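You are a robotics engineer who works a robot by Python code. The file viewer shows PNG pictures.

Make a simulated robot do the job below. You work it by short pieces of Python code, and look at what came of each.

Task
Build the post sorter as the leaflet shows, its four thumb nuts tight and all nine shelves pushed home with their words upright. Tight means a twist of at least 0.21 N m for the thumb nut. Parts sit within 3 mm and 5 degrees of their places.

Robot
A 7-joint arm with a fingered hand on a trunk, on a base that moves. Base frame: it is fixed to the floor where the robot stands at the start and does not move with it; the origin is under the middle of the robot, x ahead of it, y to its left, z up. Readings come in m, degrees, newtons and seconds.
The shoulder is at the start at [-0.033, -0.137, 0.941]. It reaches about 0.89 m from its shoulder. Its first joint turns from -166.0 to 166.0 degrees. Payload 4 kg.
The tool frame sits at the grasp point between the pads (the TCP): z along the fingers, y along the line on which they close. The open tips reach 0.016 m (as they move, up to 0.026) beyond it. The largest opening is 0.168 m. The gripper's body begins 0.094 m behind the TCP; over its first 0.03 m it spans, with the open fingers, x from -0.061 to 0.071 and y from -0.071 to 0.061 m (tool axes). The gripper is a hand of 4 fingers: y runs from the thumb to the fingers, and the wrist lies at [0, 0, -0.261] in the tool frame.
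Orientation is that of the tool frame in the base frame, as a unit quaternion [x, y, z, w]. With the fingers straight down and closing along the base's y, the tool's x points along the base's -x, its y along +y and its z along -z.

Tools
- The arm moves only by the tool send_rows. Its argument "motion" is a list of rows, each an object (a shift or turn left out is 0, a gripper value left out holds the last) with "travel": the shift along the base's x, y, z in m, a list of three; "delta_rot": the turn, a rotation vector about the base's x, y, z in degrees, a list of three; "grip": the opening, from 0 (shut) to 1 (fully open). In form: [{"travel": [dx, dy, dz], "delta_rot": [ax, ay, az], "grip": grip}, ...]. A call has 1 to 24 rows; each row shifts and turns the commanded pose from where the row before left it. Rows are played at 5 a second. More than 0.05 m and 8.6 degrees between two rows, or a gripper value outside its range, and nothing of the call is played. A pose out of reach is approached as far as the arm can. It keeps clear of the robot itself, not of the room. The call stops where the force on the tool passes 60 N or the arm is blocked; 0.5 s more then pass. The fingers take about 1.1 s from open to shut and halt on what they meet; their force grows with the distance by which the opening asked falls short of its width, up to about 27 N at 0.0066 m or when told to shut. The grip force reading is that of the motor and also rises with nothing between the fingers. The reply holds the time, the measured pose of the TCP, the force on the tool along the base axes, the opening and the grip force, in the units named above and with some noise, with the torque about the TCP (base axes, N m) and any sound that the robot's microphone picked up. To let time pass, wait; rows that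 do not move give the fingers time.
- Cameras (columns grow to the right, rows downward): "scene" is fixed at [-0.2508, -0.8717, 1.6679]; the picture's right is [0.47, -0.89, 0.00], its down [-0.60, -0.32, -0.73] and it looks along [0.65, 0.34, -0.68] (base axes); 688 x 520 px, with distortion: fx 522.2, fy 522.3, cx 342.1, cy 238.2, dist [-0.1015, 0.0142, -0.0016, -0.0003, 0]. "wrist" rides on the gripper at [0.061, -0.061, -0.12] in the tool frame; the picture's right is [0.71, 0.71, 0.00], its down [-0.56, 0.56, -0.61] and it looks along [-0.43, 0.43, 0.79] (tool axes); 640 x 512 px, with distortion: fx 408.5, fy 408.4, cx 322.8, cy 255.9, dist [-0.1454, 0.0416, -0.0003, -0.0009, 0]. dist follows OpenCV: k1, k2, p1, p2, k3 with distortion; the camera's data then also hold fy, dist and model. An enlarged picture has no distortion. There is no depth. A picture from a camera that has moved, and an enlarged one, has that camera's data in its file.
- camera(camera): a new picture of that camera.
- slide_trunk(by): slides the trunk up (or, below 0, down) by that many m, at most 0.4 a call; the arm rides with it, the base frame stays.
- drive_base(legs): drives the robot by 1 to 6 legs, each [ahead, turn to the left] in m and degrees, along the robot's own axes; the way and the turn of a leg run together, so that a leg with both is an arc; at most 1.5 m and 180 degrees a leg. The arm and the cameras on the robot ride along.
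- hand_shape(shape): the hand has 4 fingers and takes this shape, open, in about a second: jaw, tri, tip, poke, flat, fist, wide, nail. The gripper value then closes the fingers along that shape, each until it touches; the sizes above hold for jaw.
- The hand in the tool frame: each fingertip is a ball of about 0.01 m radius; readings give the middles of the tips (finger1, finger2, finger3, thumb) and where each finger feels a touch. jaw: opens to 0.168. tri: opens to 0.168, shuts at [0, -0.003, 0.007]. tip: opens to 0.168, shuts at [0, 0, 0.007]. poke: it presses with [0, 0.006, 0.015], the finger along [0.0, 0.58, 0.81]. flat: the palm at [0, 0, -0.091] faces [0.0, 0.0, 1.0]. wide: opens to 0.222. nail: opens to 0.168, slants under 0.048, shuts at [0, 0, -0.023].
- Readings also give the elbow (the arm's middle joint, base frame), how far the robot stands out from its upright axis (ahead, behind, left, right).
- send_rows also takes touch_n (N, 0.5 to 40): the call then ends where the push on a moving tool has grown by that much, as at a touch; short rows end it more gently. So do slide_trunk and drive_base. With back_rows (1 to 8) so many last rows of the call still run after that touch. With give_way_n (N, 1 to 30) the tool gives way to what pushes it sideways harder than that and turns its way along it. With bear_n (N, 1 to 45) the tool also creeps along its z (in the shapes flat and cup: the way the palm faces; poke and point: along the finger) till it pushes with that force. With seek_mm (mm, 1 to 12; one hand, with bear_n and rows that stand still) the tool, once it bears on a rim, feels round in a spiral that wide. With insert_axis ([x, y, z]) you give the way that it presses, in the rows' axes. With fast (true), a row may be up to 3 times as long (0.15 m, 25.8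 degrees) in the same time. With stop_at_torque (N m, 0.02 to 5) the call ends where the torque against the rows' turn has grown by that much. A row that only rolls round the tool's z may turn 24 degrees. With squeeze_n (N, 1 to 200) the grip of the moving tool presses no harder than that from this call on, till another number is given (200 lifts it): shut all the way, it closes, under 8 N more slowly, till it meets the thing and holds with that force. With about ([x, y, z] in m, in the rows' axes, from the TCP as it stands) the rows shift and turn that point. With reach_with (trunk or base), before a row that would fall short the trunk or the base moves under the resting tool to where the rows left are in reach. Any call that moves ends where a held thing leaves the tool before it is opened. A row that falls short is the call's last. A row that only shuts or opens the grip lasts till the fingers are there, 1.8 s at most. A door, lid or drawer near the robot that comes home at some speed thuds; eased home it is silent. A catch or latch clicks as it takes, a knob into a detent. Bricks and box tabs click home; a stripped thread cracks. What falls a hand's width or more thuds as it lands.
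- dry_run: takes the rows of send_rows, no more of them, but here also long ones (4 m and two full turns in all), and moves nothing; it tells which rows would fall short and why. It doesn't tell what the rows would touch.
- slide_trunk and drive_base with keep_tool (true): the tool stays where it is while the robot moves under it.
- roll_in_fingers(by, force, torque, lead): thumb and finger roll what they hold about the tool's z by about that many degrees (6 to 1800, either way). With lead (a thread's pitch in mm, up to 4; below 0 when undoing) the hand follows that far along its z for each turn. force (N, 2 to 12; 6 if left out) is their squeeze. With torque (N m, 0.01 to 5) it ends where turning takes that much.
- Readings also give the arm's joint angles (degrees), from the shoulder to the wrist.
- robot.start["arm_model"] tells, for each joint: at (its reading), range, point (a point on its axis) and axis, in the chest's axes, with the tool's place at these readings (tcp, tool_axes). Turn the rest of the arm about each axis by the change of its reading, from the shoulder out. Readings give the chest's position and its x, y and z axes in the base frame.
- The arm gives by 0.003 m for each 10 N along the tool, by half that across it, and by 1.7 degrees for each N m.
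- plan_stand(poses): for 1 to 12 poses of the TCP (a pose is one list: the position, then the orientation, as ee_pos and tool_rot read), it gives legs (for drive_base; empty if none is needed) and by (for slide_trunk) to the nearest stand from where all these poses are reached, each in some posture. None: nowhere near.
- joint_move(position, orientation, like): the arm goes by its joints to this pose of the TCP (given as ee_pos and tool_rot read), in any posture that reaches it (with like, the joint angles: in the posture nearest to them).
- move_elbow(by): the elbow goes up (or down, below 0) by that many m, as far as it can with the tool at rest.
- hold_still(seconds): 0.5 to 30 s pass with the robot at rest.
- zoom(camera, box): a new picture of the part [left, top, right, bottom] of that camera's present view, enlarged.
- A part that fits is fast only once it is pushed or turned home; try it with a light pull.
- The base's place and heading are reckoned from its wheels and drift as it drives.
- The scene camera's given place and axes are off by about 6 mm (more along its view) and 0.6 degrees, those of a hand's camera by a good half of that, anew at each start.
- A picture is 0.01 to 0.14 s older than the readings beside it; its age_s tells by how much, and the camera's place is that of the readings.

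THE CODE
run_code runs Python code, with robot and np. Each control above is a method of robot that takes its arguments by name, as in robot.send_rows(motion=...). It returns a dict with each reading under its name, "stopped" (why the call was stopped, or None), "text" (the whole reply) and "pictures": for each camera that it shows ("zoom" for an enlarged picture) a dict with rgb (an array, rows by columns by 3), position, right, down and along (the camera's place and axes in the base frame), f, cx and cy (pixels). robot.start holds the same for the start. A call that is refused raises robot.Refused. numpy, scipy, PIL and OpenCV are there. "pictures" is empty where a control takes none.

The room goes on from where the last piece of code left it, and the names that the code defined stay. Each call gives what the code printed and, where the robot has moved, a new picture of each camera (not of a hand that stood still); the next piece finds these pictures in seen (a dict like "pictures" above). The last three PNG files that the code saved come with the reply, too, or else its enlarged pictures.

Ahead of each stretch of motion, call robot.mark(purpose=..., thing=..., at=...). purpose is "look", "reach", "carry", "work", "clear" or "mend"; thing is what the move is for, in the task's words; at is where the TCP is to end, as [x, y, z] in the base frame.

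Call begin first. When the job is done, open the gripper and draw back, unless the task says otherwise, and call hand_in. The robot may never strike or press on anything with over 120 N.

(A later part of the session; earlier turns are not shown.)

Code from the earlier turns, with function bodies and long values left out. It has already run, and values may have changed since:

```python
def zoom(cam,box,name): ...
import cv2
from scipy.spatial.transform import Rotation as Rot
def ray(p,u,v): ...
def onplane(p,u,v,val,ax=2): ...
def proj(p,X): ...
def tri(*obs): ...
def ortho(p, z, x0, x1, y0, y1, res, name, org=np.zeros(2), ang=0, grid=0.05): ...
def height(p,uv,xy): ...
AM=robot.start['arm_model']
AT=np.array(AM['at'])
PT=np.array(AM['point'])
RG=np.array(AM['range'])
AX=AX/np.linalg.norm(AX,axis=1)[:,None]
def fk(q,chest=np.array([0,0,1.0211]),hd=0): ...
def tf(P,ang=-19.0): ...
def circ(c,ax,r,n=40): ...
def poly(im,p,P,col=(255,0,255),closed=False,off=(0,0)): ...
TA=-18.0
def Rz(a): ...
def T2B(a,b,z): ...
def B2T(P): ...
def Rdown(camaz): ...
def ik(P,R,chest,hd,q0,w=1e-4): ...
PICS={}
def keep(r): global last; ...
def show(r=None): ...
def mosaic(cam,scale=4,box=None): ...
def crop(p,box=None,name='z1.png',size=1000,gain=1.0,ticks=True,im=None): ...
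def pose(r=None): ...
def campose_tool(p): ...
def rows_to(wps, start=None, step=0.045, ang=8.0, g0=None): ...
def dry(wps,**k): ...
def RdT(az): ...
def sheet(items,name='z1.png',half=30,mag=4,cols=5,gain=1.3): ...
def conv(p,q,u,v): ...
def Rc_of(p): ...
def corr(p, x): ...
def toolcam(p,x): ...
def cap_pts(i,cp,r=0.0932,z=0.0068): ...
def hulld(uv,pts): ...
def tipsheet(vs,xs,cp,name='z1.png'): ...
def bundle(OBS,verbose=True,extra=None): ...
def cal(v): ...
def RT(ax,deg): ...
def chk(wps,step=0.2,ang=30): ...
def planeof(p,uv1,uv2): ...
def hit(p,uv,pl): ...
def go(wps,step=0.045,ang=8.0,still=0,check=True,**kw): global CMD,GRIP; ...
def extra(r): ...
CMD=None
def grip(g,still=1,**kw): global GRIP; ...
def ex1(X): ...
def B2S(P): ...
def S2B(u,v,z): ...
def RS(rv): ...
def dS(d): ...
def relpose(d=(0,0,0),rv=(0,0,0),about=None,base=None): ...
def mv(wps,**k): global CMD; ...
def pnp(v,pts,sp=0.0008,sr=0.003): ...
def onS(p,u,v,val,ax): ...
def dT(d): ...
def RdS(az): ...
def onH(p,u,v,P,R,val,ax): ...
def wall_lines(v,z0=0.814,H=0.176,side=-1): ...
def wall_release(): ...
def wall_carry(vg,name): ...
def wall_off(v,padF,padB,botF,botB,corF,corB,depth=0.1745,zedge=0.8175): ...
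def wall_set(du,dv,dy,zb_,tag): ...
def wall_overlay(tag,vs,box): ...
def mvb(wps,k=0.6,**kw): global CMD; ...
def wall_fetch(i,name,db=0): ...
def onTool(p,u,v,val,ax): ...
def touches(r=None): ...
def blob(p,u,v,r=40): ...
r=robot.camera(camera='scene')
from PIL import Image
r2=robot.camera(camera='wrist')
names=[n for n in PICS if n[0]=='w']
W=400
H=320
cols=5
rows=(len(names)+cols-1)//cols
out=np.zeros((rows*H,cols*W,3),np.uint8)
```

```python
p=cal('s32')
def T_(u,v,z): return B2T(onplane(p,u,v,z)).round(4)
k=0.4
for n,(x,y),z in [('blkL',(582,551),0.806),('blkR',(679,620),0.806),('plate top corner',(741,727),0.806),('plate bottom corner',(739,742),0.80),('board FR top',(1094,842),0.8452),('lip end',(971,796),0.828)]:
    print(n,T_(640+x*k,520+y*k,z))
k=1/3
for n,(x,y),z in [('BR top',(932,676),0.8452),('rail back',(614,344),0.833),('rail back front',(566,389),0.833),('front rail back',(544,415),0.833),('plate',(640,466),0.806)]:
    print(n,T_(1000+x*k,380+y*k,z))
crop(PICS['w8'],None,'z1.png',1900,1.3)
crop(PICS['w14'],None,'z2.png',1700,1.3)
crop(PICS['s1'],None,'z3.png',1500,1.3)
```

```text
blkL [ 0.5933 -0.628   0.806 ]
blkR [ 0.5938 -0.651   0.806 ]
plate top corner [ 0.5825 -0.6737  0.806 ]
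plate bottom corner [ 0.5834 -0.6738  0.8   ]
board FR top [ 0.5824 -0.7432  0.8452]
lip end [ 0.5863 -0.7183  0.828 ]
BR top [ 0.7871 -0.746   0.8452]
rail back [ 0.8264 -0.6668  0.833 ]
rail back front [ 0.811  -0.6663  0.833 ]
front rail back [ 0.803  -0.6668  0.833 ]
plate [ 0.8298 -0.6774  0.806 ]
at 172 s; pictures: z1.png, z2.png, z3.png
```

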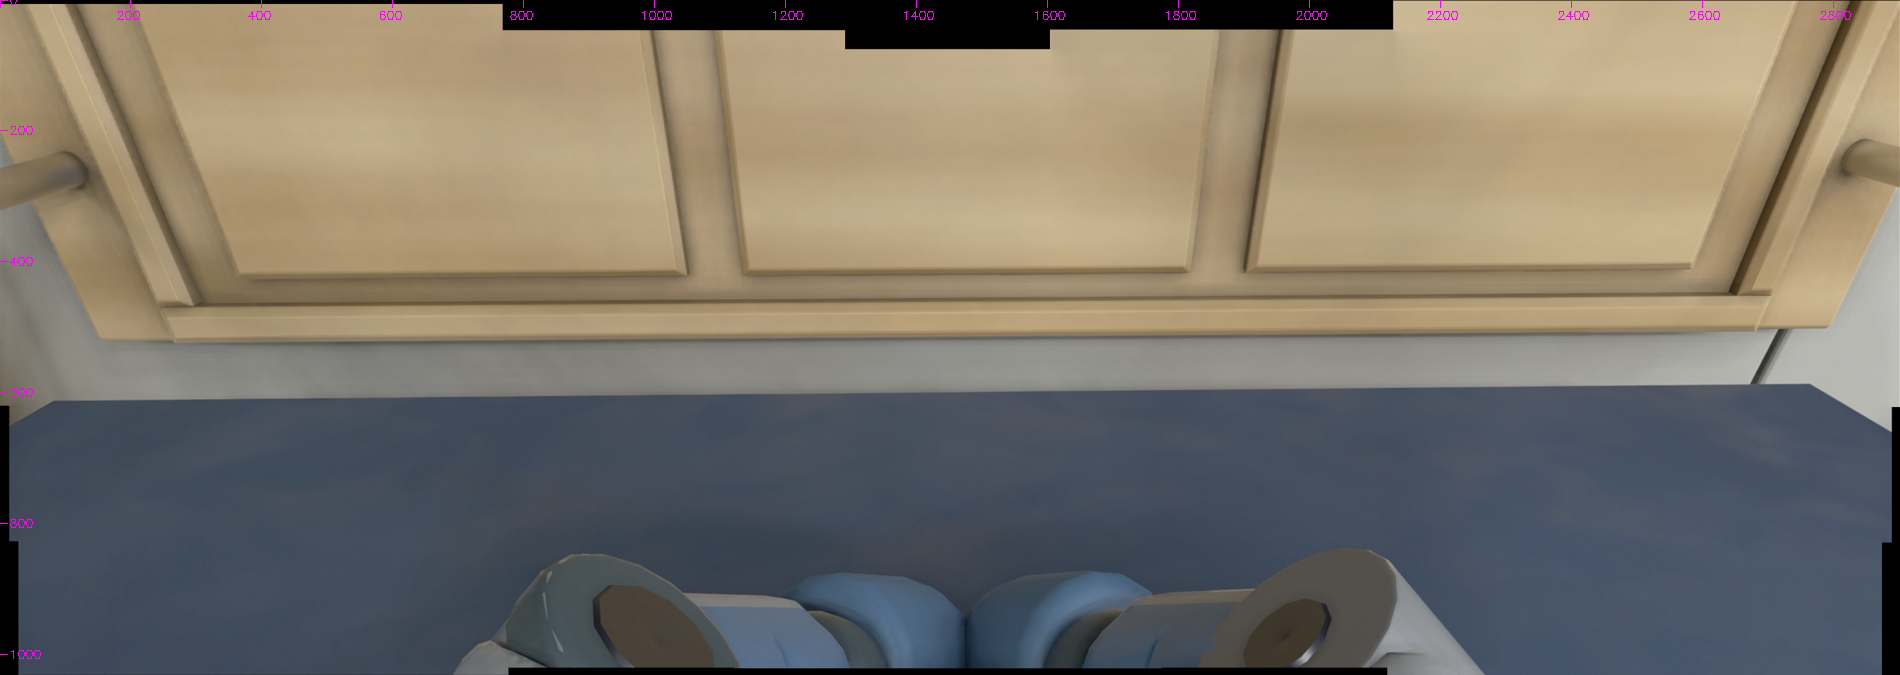

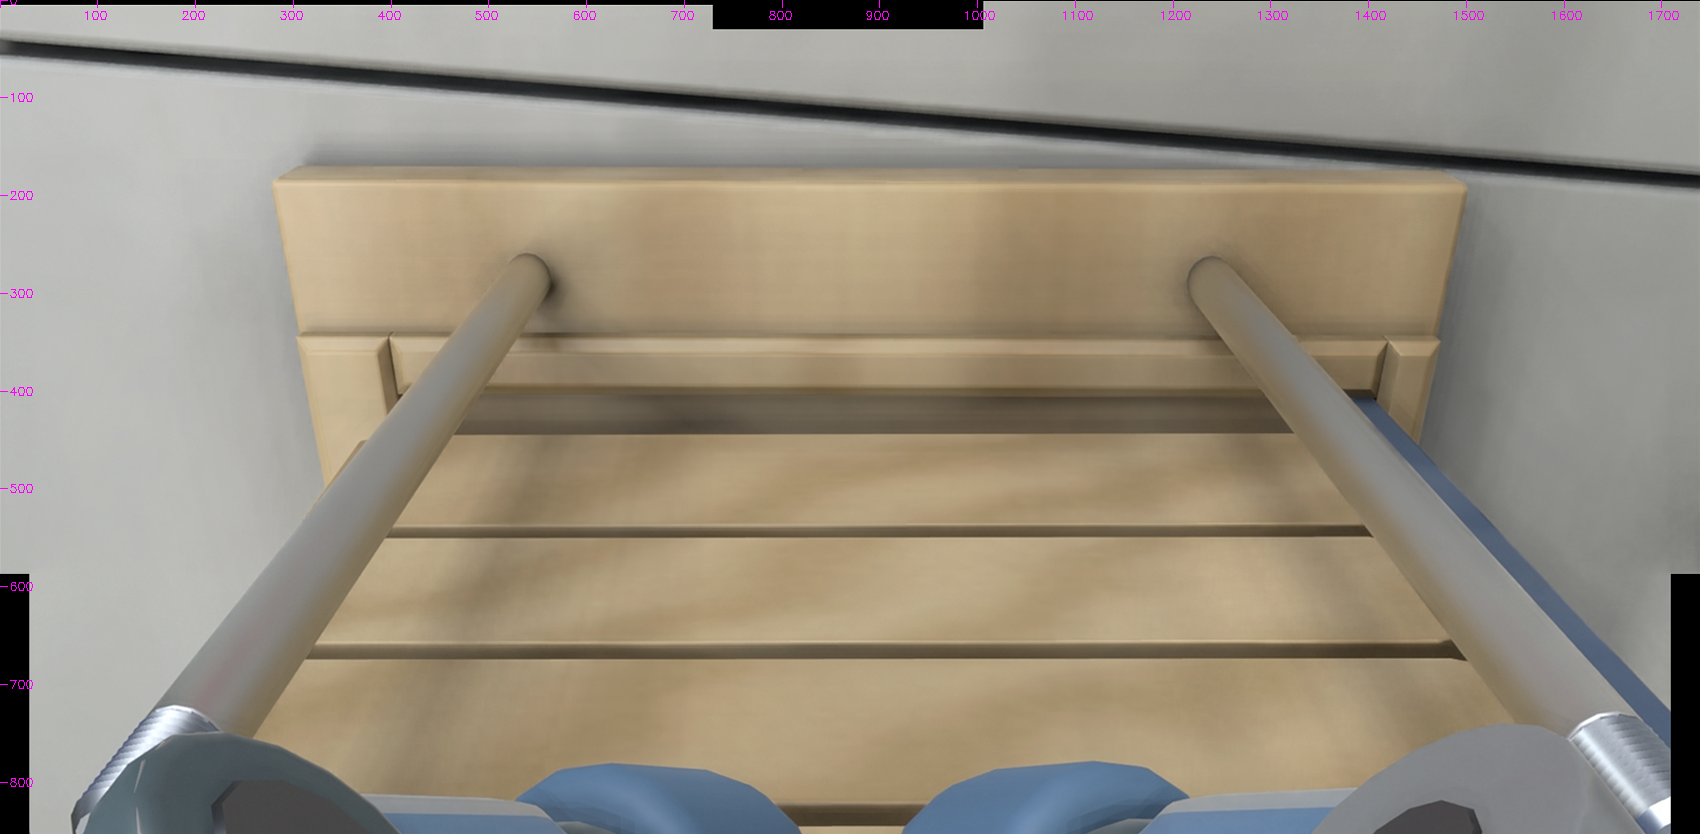

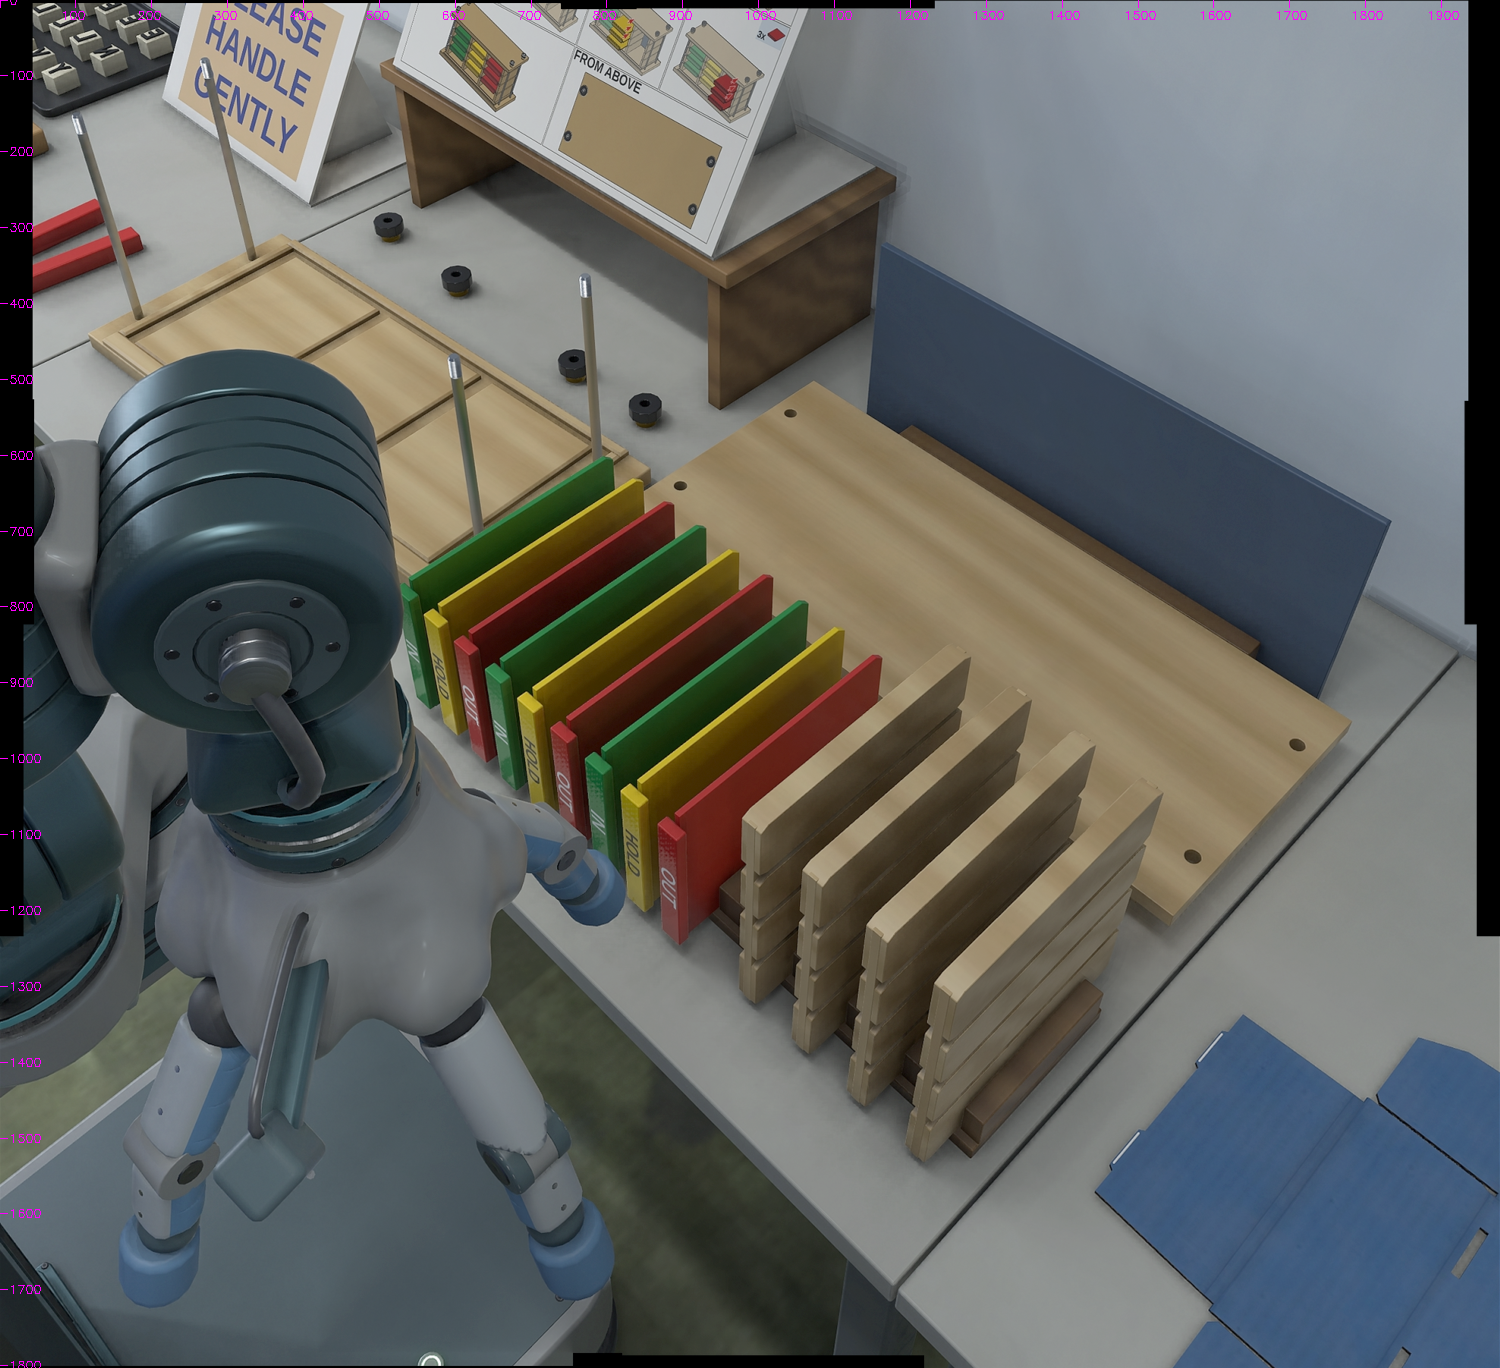

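```python
print(AT);print(PT);print(AX);print(RG);print(AM['tcp'],AM['tool_axes'])
print(last['text'])
q=np.array(last['joint angles']);ch=np.array(last['chest position']);hd=last['robot x, y, heading'][2]
p_,R_,pts,axs=fk(q,ch,hd);print(p_,last['ee_pos']);print(B2T(pts).round(3))
print(robot.start['text'][:3000] if 'text' in robot.start else robot.start.keys())
```

```text
[ 124.09  -34.1   -10.05  100.05  -59.03   90.   -120.96]
[[ 0.0601  0.0001 -0.1597]
 [-0.033  -0.1374 -0.0797]
 [-0.033  -0.1374  0.0001]
 [-0.033  -0.127   0.2646]
 [-0.0329 -0.3385  0.3006]
 [ 0.0313 -0.3771  0.3006]
 [ 0.0313 -0.3771  0.2306]]
[[-0.0001 -0.0001 -1.    ]
 [-0.0001 -0.0001 -1.    ]
 [ 1.      0.0001 -0.0001]
 [ 1.      0.0001 -0.0001]
 [-0.0001  0.     -1.    ]
 [ 0.5144  0.8575 -0.0001]
 [ 0.     -0.0001 -1.    ]]
[[-164.  164.]
 [-135.  135.]
 [ -84.  118.]
 [   2.  147.]
 [ -84.   84.]
 [-115.  115.]
 [-172.  172.]]
[0.0313, -0.3771, 0.0398] [[-1.0, 0.0, 0.0], [0.0, 1.0, -0.0001], [0.0, -0.0001, -1.0]]
clock: 172.1
ee_pos: [0.4864, -0.6892, 0.8538]
tool_rot: [0.811, 0.585, 0.002, 0.002]
contact_force: [0.1, 0.2, 0.9]
torque: [0.0, 0.03, 0.0]
gripper_width: 0.222
grip_force: 0.0
shape: wide
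fingertips: [[0.1217, -0.0005, -0.0119], [-0.0002, 0.1214, -0.0101], [-0.1204, -0.0008, -0.0115], [0.0, -0.1211, -0.0104]]
joint angles: [22.6, 4.7, 34.9, 100.7, -0.3, 44.3, -25.5]
elbow: [0.3251, -0.5317, 1.2926]
trunk travel left (down, up): [-0.582, 0.008]
robot x, y, heading: [0.0106, -0.2847, -16.9]
stands out: [0.71, 0.264, 0.267, 0.384]
chest position: [0.009, -0.2832, 1.0976]
chest axes: [[0.9564, -0.2921, -0.0002], [0.2921, 0.9564, 0.0], [0.0002, -0.0001, 1.0]]
stops so far: 1
[ 0.4867 -0.6884  0.8519] [0.4864, -0.6892, 0.8538]
[[ 0.156 -0.265  0.938]
 [ 0.311 -0.326  1.018]
 [ 0.311 -0.326  1.098]
 [ 0.472 -0.405  1.292]
 [ 0.628 -0.482  1.166]
 [ 0.675 -0.505  1.113]
 [ 0.675 -0.505  1.043]]
clock: 0.0
ee_pos: [0.0313, -0.3771, 1.0596]
tool_rot: [0.0, 1.0, 0.0, 0.0]
contact_force: [-0.2, 0.2, 0.6]
torque: [-0.01, 0.01, -0.01]
gripper_width: 0.1679
grip_force: 0.0
shape: jaw
fingertips: [[0.0929, -0.0006, 0.0067], [0.0001, 0.0934, 0.0069], [-0.0926, 0.0007, 0.007], [0.0007, -0.0933, 0.0064]]
joint angles: [124.1, -34.1, -10.1, 100.1, -59.0, 90.0, -121.0]
elbow: [-0.0332, -0.1264, 1.285]
trunk travel left (down, up): [-0.505, 0.085]
robot x, y, heading: [0.0014, 0.0005, -0.1]
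stands out: [0.255, 0.255, 0.267, 0.482]
chest position: [-0.0011, 0.001, 1.0211]
chest axes: [[1.0, 0.0, 0.0001], [0.0, 1.0, 0.0001], [-0.0001, -0.0001, 1.0]]
at 172 s; pictures: none, as the robot has not moved
```

```python
def RF(phi,yaw=0,roll=0):
    # fork: fingers along +a (T), pitched down by phi, camera on top
    return Rz(TA+yaw)@Rot.from_euler('y',phi,degrees=True).as_matrix()@Rot.from_euler('x',roll,degrees=True).as_matrix()@Rot.from_euler('y',-90,degrees=True).as_matrix()@Rdown(0)
HL=0.0332;SL=0.016
def forkP(tip,phi,yaw=0):
    # TCP for the middle between the lower tips at T position tip
    R=RF(phi,yaw);return T2B(*tip)-R@np.array([-HL/2**.5,HL/2**.5,SL]),R
def dry(wps,start=None):
    rows,_,_=rows_to(wps,start=start or pose(),step=9,ang=400);return robot.dry_run(motion=rows)['text']
print(RF(0)[:,2]@Rz(TA),RF(0)@np.array([1,-1,0]))
def path(d,dz=0,db=0):
    s=dT([d,db,dz]);P,R=pose()
    W=[(P+[0,0,0.12],R,None)]
    for tip,phi,yaw in [((0.56+0,-0.637,0.93),30,0),((0.57,-0.637,0.817),22,0),((0.67,-0.637,0.82),22,0),((0.67,-0.637,0.92),-5,0),((0.65,-0.637,1.05),-20,0),((0.55,-0.32,1.05),-20,0),((0.50,0.01,1.05),-20,3),((0.50,0.01,0.975),-20,3),((0.50,0.01,0.955),0,3),((0.40,0.005,0.955),0,3)]:
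        p,Rr=forkP(tip,phi,yaw);W.append((p+s,Rr,None))
    return W
for d in (0.15,0.2,0.25,0.3):
    for dz in (0,0.1):
        print(d,dz,dry(path(d,dz))[:600].replace('\n',' | '))
```

```text
[ 1.  0. -0.] [ 0.     -0.      1.4142]
0.15 0 would fall short: row 8, 9, 10, 11 (row 8: joint 5, 6 at its end (1 is at the shoulder); short by 0.187 m and 1.0 degrees; another posture of the arm reaches the last pose; with reach_with the robot looks for a place from which the rows are in reach) | fingertips at the last pose, as now bent (base frame): [[0.475, -0.241, 1.072], [0.477, -0.24, 0.901], [0.52, -0.074, 0.902], [0.52, -0.075, 1.074]]
0.15 0.1 would fall short: row 8, 9, 10, 11 (row 8: joint 5, 6 at its end (1 is at the shoulder); short by 0.215 m and 3.0 degrees; another posture of the arm reaches the last pose; with reach_with the robot looks for a place from which the rows are in reach) | fingertips at the last pose, as now bent (base frame): [[0.475, -0.241, 1.172], [0.477, -0.24, 1.001], [0.52, -0.074, 1.002], [0.52, -0.075, 1.174]]
0.2 0 would fall short: row 8, 9, 10, 11 (row 8: joint 5, 6 at its end (1 is at the shoulder); short by 0.189 m and 1.0 degrees; another posture of the arm reaches the last pose; with reach_with the robot looks for a place from which the rows are in reach) | fingertips at the last pose, as now bent (base frame): [[0.522, -0.257, 1.072], [0.524, -0.255, 0.901], [0.568, -0.09, 0.902], [0.567, -0.09, 1.074]]
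0.2 0.1 every row is in reach | fingertips at the last pose, as now bent (base frame): [[0.522, -0.257, 1.172], [0.524, -0.255, 1.001], [0.568, -0.09, 1.002], [0.567, -0.09, 1.174]]
0.25 0 every row is in reach | fingertips at the last pose, as now bent (base frame): [[0.57, -0.272, 1.072], [0.572, -0.271, 0.901], [0.615, -0.105, 0.902], [0.615, -0.106, 1.074]]
0.25 0.1 would fall short: row 10, 11 (row 10: joint 5 at its end (1 is at the shoulder); short by 0.003 m and 4.0 degrees; another posture of the arm reaches the last pose; with reach_with the robot looks for a place from which the rows are in reach) | fingertips at the last pose, as now bent (base frame): [[0.57, -0.272, 1.172], [0.572, -0.271, 1.001], [0.615, -0.105, 1.002], [0.615, -0.106, 1.174]]
0.3 0 every row is in reach | fingertips at the last pose, as now bent (base frame): [[0.617, -0.288, 1.072], [0.619, -0.286, 0.901], [0.663, -0.121, 0.902], [0.662, -0.121, 1.074]]
0.3 0.1 would fall short: row 10, 11 (row 10: joint 5 at its end (1 is at the shoulder); short by 0.008 m and 9.0 degrees; another posture of the arm reaches the last pose; with reach_with the robot looks for a place from which the rows are in reach) | fingertips at the last pose, as now bent (base frame): [[0.617, -0.288, 1.172], [0.619, -0.286, 1.001], [0.663, -0.121, 1.002], [0.662, -0.121, 1.174]]
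at 172 s; pictures: scene, wrist
```

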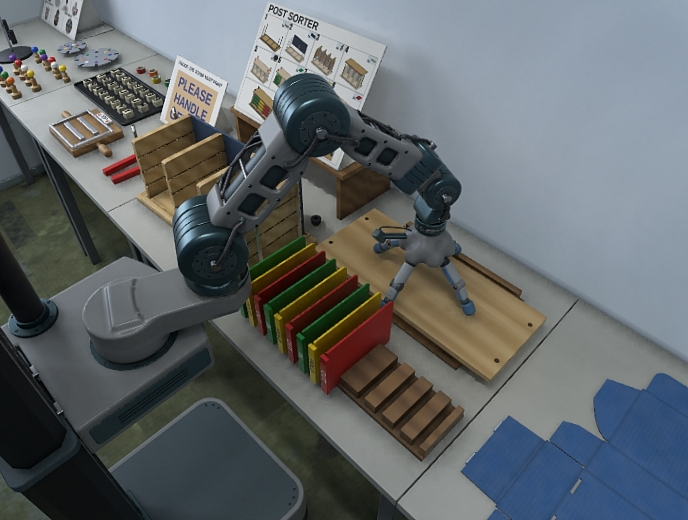

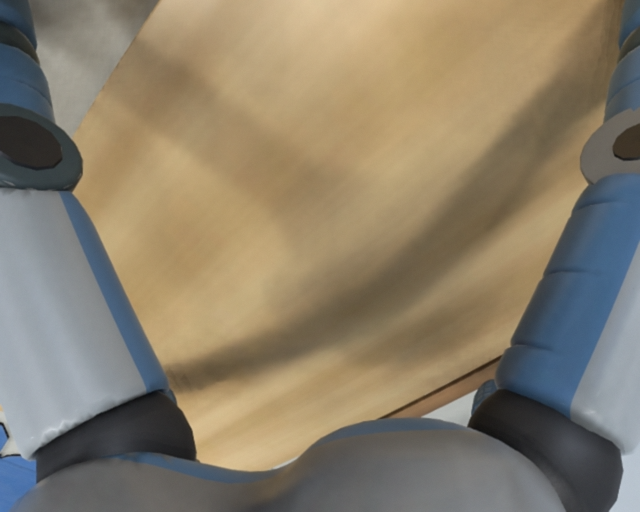

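```python
p=cal('s32')
q=np.array(last['joint angles']);p_,R_,pts,axs=fk(q,ch,hd)
def closest(o,d,c,ax):
    A=np.array([d,-ax]).T;t=np.linalg.lstsq(A,c-o,rcond=None)[0];return t[1],np.linalg.norm(o+d*t[0]-c-ax*t[1])
s=1569/1400
o,d=ray(p,800*s,108*s);print('j6 face offset',closest(o,d,pts[5],axs[5]),B2T(axs[5]))
PICS['s33']=mosaic('scene',4,(150,50,500,330));p=cal('s33');im=p['rgb'].copy()
for i,(r,hs) in {5:(0.045,(-0.05,0.05)),4:(0.045,(-0.05,0.05)),3:(0.06,(-0.06,0.06)),2:(0.06,(-0.06,0.06))}.items():
    for h in hs: poly(im,p,circ(pts[i]+axs[i]*h,axs[i],r))
    poly(im,p,np.array([pts[i]-axs[i]*0.1,pts[i]+axs[i]*0.1]),(0,255,255))
P,R=pose()
for s_,r in ((-0.1,0.065),(-0.15,0.042),(-0.2,0.045)): poly(im,p,circ(P+R[:,2]*s_,R[:,2],r),(255,255,0))
poly(im,p,pts,(0,255,0))
crop(p,None,'z1.png',1500,1.4,im=im)
```

```text
j6 face offset (np.float64(-0.04339697627918242), np.float64(0.0022155463994105264)) [0.4382 0.8989 0.0036]
at 172 s; pictures: z1.png
```

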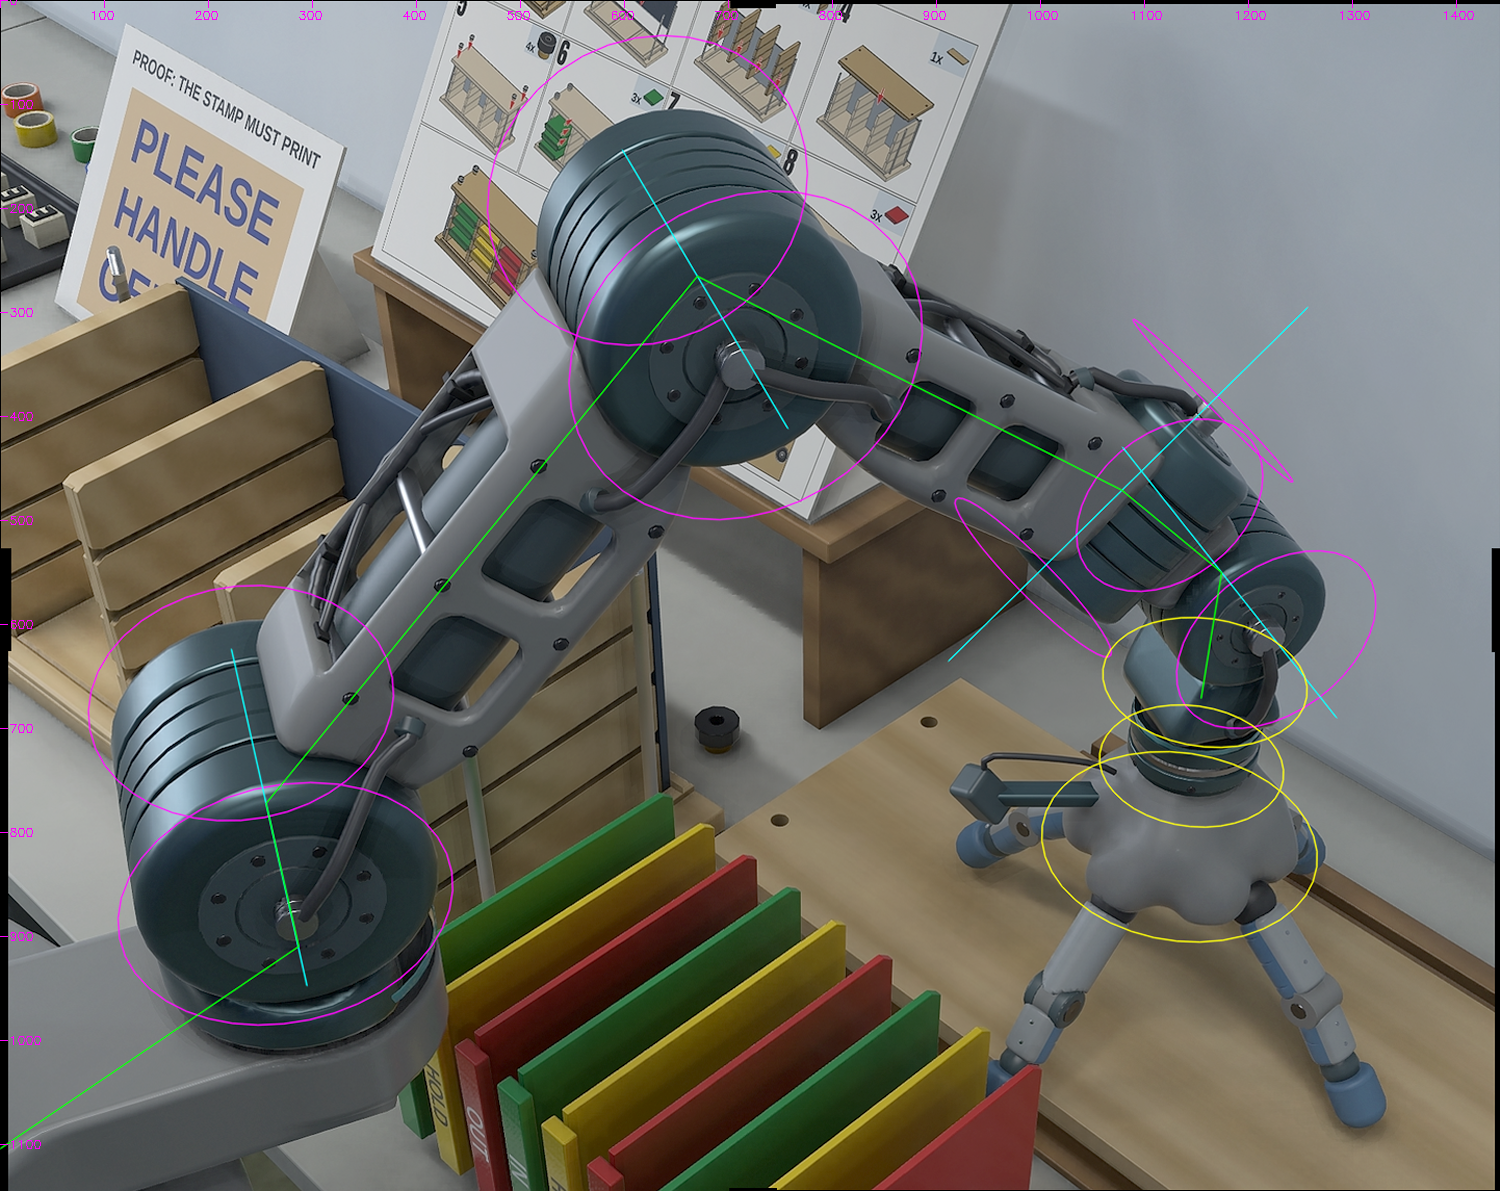

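```python
robot.mark(purpose='reach',thing='top board',at=T2B(0.686,-0.505,0.848).tolist())
R=RdT(134.26)
r=mv([(T2B(0.686,-0.505,0.8485),R,None)],step=0.01)
robot.mark(purpose='work',thing='top board',at=T2B(0.6844,-0.639,0.843).tolist())
dd=dT([-0.0117,-1,0])
r=keep(robot.send_rows(motion=[{'travel':[0,0,0]}]*4,bear_n=22));show(r);extra(r);touches()
r=keep(robot.send_rows(motion=[{'travel':(dd*0.006).tolist()}]*5,bear_n=22));show(r);extra(r);touches();print(r['fingertips'])
PICS['s34']=mosaic('scene',4,(300,180,600,420));p=cal('s34');im=p['rgb'].copy()
for X in [(0.5825,-0.6737,0.806),(0.5933,-0.628,0.806),(0.5938,-0.651,0.806),(0.8264,-0.6668,0.833)]: poly(im,p,circ(T2B(*X),np.array([0,0,1.]),0.002))
for X in [(0.6308,-0.2774),(0.7508,-0.2786),(0.6255,-0.7291),(0.7453,-0.7305)]: poly(im,p,circ(T2B(*X,0.8452)+dd*0.03,np.array([0,0,1.]),0.0055),(0,255,255))
crop(p,None,'z1.png',1300,1.3,im=im)
```

```text
t 173.0 stop None T [ 0.6866 -0.506   0.8471] F [0.6, 1.1, 0.0] M [-0.01, 0.01, -0.02] w 0.2206 gf 0.0 q [22.1, 4.3, 37.7, 97.0, 0.5, 45.6, -24.7] chest z 1.0977
   err mm [ 0.6 -1.  -1.4] deg [-0.05  0.32 -0.38] tips [[0.1217, -0.0005, -0.0119], [0.0004, 0.122, -0.0123], [-0.1204, -0.0008, -0.0115], [0.0, -0.1198, -0.0108]]
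t 174.3 stop None T [ 0.6878 -0.5052  0.8418] F [-0.6, 1.7, 20.2] M [-0.1, 0.0, -0.01] w 0.2206 gf 0.2 q [22.2, 4.4, 38.6, 96.9, 0.0, 44.4, -24.5] chest z 1.0988
   ['mean force: [-0.79, 0.39, 13.26]', 'touch: [[0.123, -0.0003, -0.0056], -, [-0.1226, -0.0004, -0.0064], -]']
  tips T [[0.6897, -0.3831, 0.8554], [0.8097, -0.5072, 0.8543], [0.6854, -0.6286, 0.8552], [0.568, -0.5028, 0.8524]]
  touch [[0.123, -0.0003, -0.0056], None, [-0.1226, -0.0004, -0.0064], None]
  touch T [[0.6899, -0.3822, 0.8473], [0.685, -0.6278, 0.8483]]
t 175.7 stop None T [ 0.6875 -0.5295  0.8427] F [3.5, 9.7, 23.2] M [-0.06, 0.04, -0.08] w 0.2206 gf 0.0 q [24.0, 4.7, 40.5, 93.2, 0.2, 46.2, -27.3] chest z 1.0988
   ['touch: [[0.1233, 0.0006, -0.005], -, [-0.1204, 0.0, -0.0047], -]']
  tips T [[0.688, -0.4066, 0.854], [0.8095, -0.5302, 0.8551], [0.6866, -0.6496, 0.8543], [0.5677, -0.5283, 0.8534]]
  touch [[0.1233, 0.0006, -0.005], None, [-0.1204, 0.0, -0.0047], None]
  touch T [[0.6892, -0.4062, 0.847], [0.6863, -0.6498, 0.8481]]
[[0.1228, -0.0006, -0.012], [0.0004, 0.122, -0.0123], [-0.1202, 0.0003, -0.0109], [0.0, -0.1198, -0.0108]]
at 176 s; pictures: scene, wrist, z1.png
```

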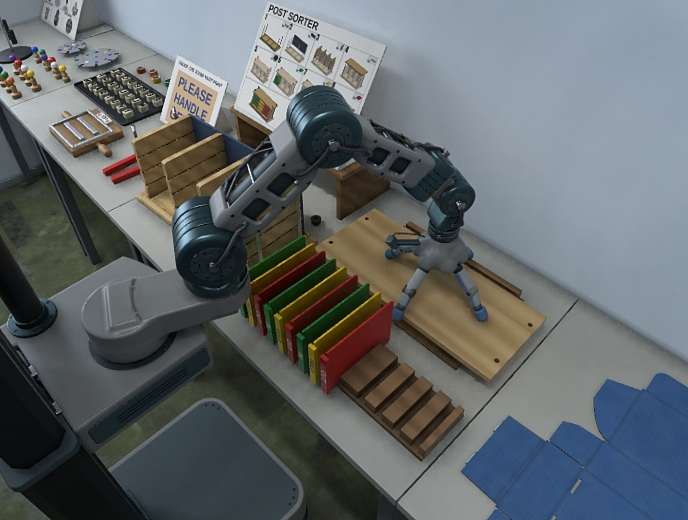

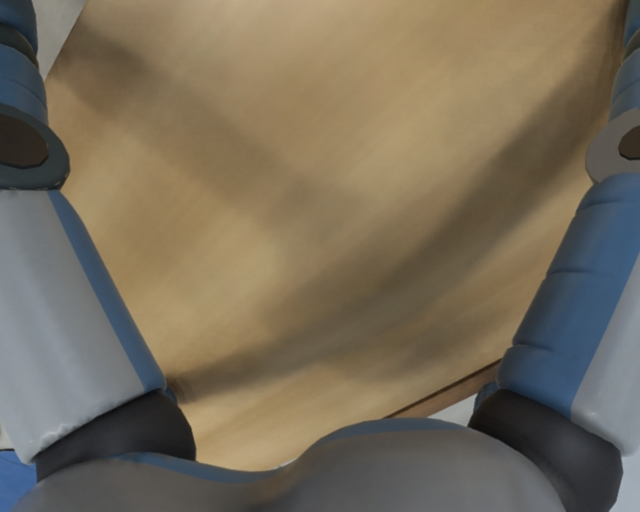

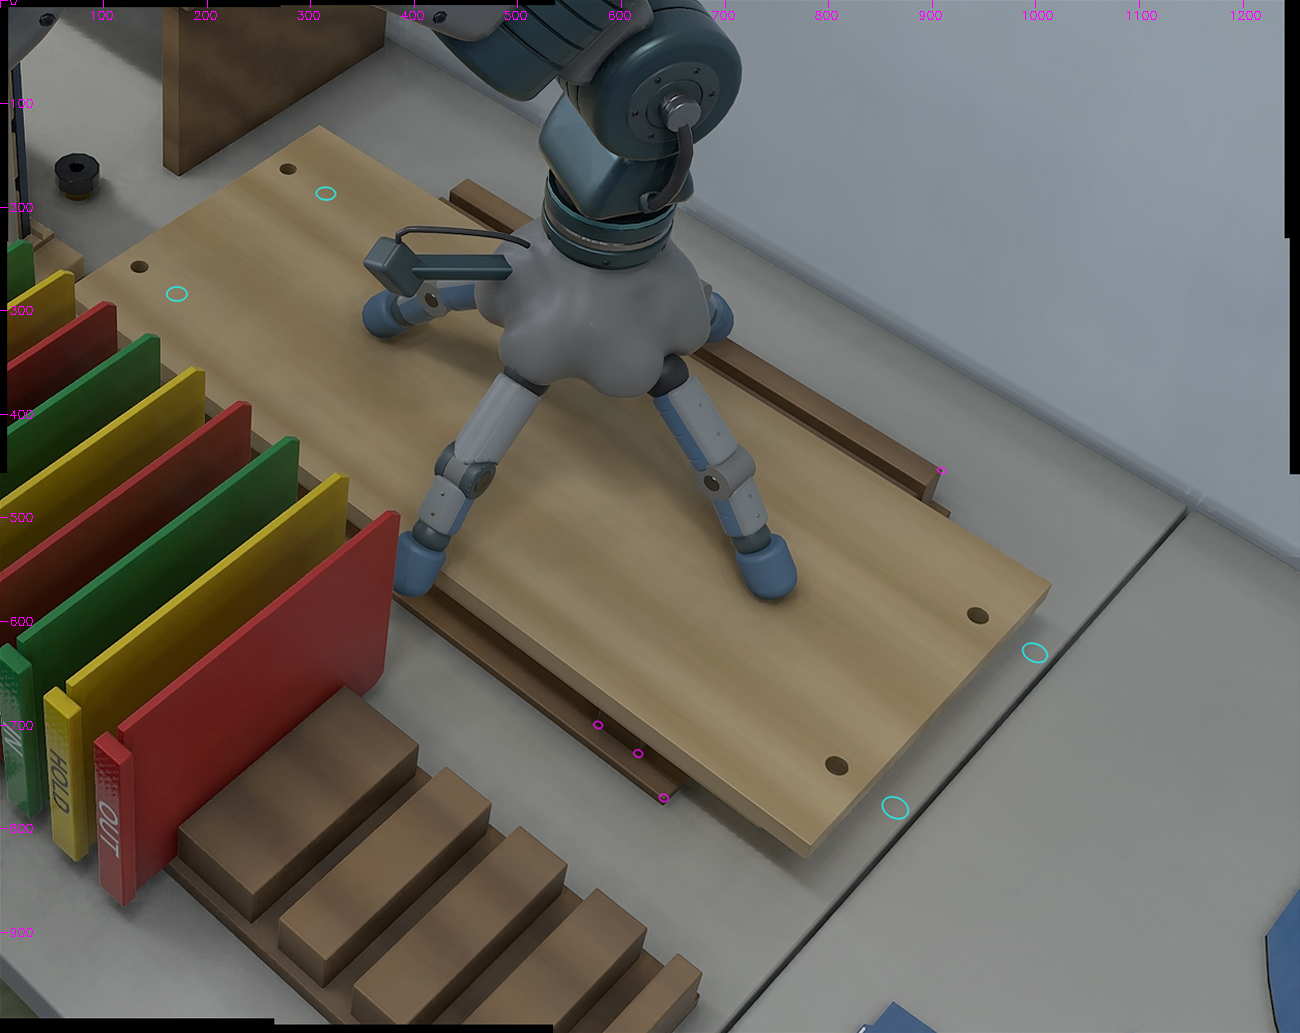

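```python
p=cal('s1');s=PICS['s1']['rgb'].shape[1]/1500
print('stand corner',B2T(onplane(p,725*s,272*s,0.94)).round(3),'leg',B2T(onplane(p,720*s,409*s,0.80)).round(3),B2T(onplane(p,709*s,403*s,0.80)).round(3))
Rp=RT([1,0,0],-11.5)@RdT(-0.7)
def pushP(tipmid,r_=0.075,s_=0.007):
    off=np.array([0,r_/2**.5,-s_]);off=RT([1,0,0],-11.5)@dT(off)
    return T2B(*tipmid)-off
Pp=pushP((0.688,-0.249,0.8415));print(B2T(Pp))
P,R=pose()
Rm=Rot.from_rotvec(0.12*Rot.from_matrix(Rp@R.T).as_rotvec()).as_matrix()@R
wps=[(T2B(0.687,-0.52,0.885),Rm,0.85),(Pp+dT([0,-0.004,0.03]),Rp,0.585)]
print(chk(wps+[(Pp,Rp,None),(Pp+dT([-0.002,-0.142,0]),Rp,None)]))
robot.mark(purpose='reach',thing='top board',at=Pp.tolist())
r=mv(wps,still=2);touches()
PICS['s35']=mosaic('scene',4,(250,120,480,320));crop(cal('s35'),None,'z1.png',1100,1.3)
```

```text
stand corner [ 0.742 -0.203  0.94 ] leg [ 0.739 -0.201  0.8  ] [ 0.738 -0.189  0.8  ]
[ 0.688  -0.2996  0.8589]
True
t 180.0 stop None T [ 0.6851 -0.3095  0.8801] F [0.8, -0.8, 0.2] M [-0.03, -0.02, -0.02] w 0.1297 gf 0.1 q [-17.3, 22.2, 26.7, 109.5, 15.4, 41.6, 121.9] chest z 1.0978
   ['mean force: [0.05, -0.11, -0.01]']
   err mm [-2.9 -5.9 -8.8] deg [-0.2  -0.48 -0.53] tips [[0.0747, 0.0007, 0.0065], [-0.0001, 0.0741, 0.0068], [-0.0736, 0.0002, 0.0077], [0.0, -0.0742, 0.007]]
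  tips T [[0.7362, -0.3641, 0.8851], [0.6314, -0.3609, 0.8835], [0.6341, -0.2591, 0.8615], [0.7388, -0.2606, 0.8632]]
at 180 s; pictures: scene, wrist, z1.png
```

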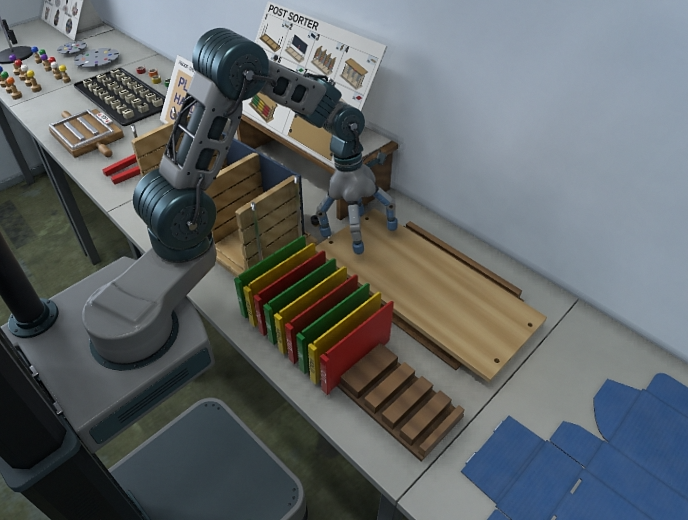

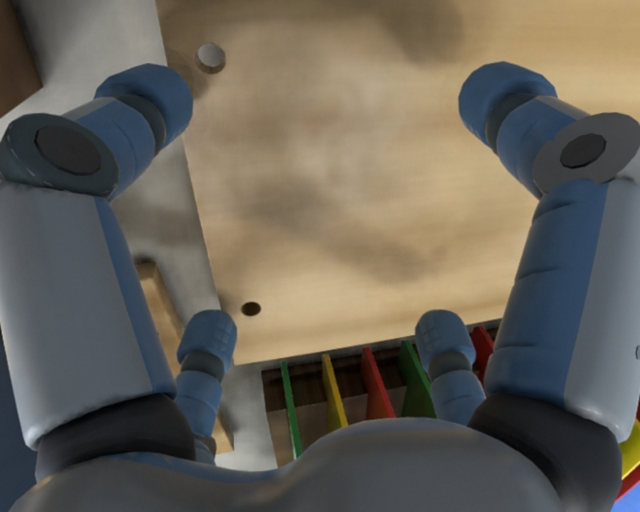

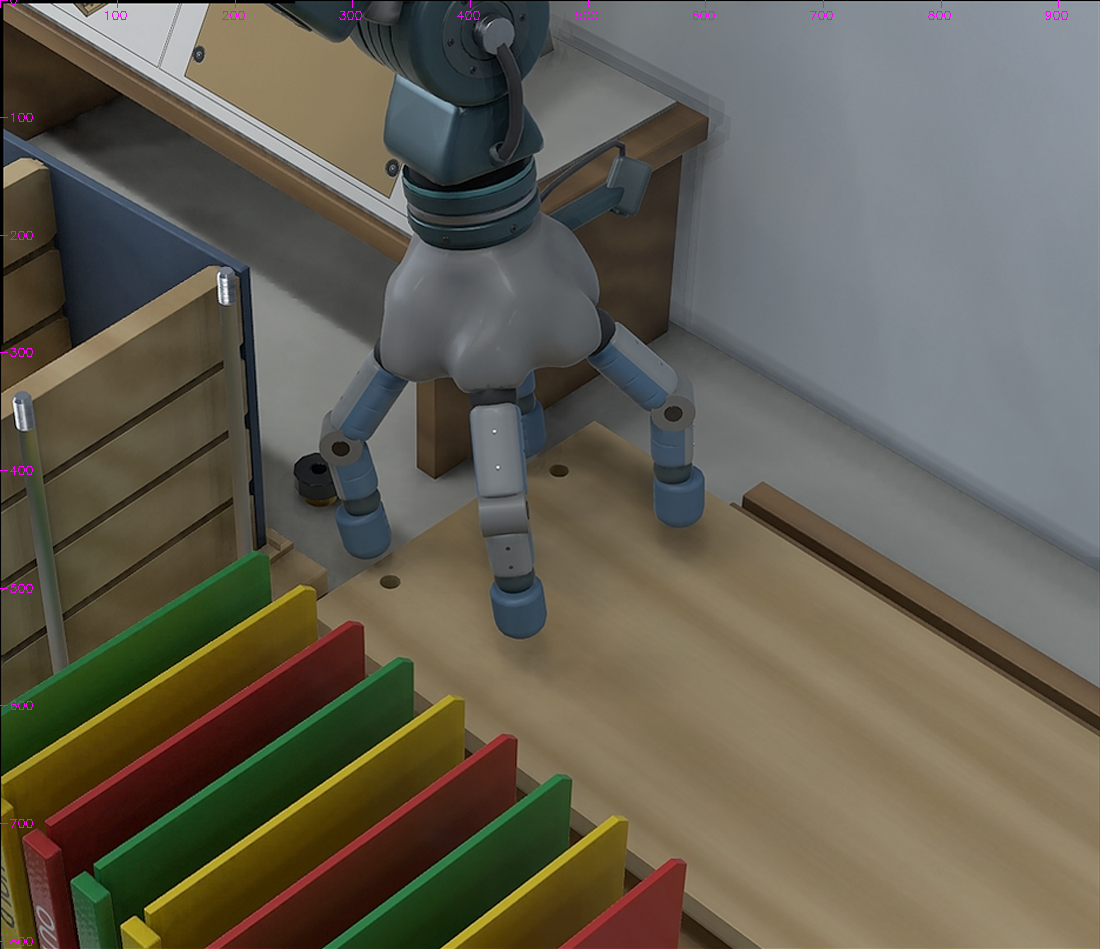

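```python
P,R=pose();tips=B2T(P+np.array(last['fingertips'])@R.T);mid=tips[2:].mean(0);print(mid)
d1=np.array([0.688,-0.2485,0.8415])-mid
Rp=Rz(0.5)@R
Rp=RT([1,0,0],-11.5)@RdT(-0.5)
robot.mark(purpose='reach',thing='top board',at=(P+dT(d1)).tolist())
r=mv([(P+dT([d1[0],d1[1],-0.004]),Rp,None),(P+dT(d1),Rp,None)],step=0.012);touches()
P1=CMD[0]
robot.mark(purpose='work',thing='top board',at=(P1+dd*0.139).tolist())
r=go([(P1+dd*0.139,Rp,None)],step=0.01,touch_n=16);touches()
PICS['s36']=mosaic('scene',4,(330,180,660,480));p=cal('s36');im=p['rgb'].copy()
for X in [(0.5825,-0.6737,0.806),(0.5933,-0.628,0.806),(0.5938,-0.651,0.806),(0.8264,-0.6668,0.833)]: poly(im,p,circ(T2B(*X),np.array([0,0,1.]),0.002))
for X in [(0.6308,-0.2774),(0.7508,-0.2786),(0.6255,-0.7291),(0.7453,-0.7305)]: poly(im,p,circ(T2B(*X,0.8452)+dd*0.1355,np.array([0,0,1.]),0.0055),(0,255,255))
crop(p,None,'z1.png',1400,1.3,im=im)
```

```text
[ 0.6864 -0.2599  0.8623]
t 181.3 stop None T [ 0.6854 -0.2981  0.8594] F [0.9, 0.0, -0.7] M [-0.01, -0.01, -0.01] w 0.1305 gf 0.1 q [-18.0, 21.8, 29.9, 109.4, 14.4, 39.1, 123.4] chest z 1.0978
   err mm [-1.2 -0.   0.1] deg [0.39 0.01 0.05] tips [[0.0747, 0.0007, 0.0065], [-0.0001, 0.0741, 0.0068], [-0.0736, 0.0002, 0.0077], [0.0, -0.0742, 0.007]]
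  tips T [[0.7373, -0.3521, 0.8634], [0.6325, -0.3504, 0.8627], [0.6336, -0.2483, 0.8418], [0.7382, -0.2484, 0.8425]]
t 187.2 stop None T [ 0.6861 -0.4365  0.859 ] F [0.1, 2.6, 0.0] M [0.06, -0.05, 0.07] w 0.1264 gf 0.5 q [-5.5, 25.1, 32.4, 105.1, 13.2, 38.0, 108.3] chest z 1.0978
   ['touch: [-, -, [-0.067, 0.0056, 0.0074], [0.0063, -0.068, 0.0079]]']
   err mm [ 1.1  0.6 -0.3] deg [ 0.51 -0.02  0.11] tips [[0.0703, 0.0001, 0.0075], [0.0002, 0.0712, 0.0067], [-0.0736, 0.0002, 0.0059], [0.0004, -0.0725, 0.007]]
  tips T [[0.7354, -0.4871, 0.8612], [0.6355, -0.487, 0.862], [0.6342, -0.3863, 0.8432], [0.738, -0.3881, 0.8425]]
  touch [None, None, [-0.067, 0.0056, 0.0074], [0.0063, -0.068, 0.0079]]
  touch T [[0.635, -0.3949, 0.8434], [0.7389, -0.3955, 0.843]]
at 187 s; pictures: scene, wrist, z1.png
```

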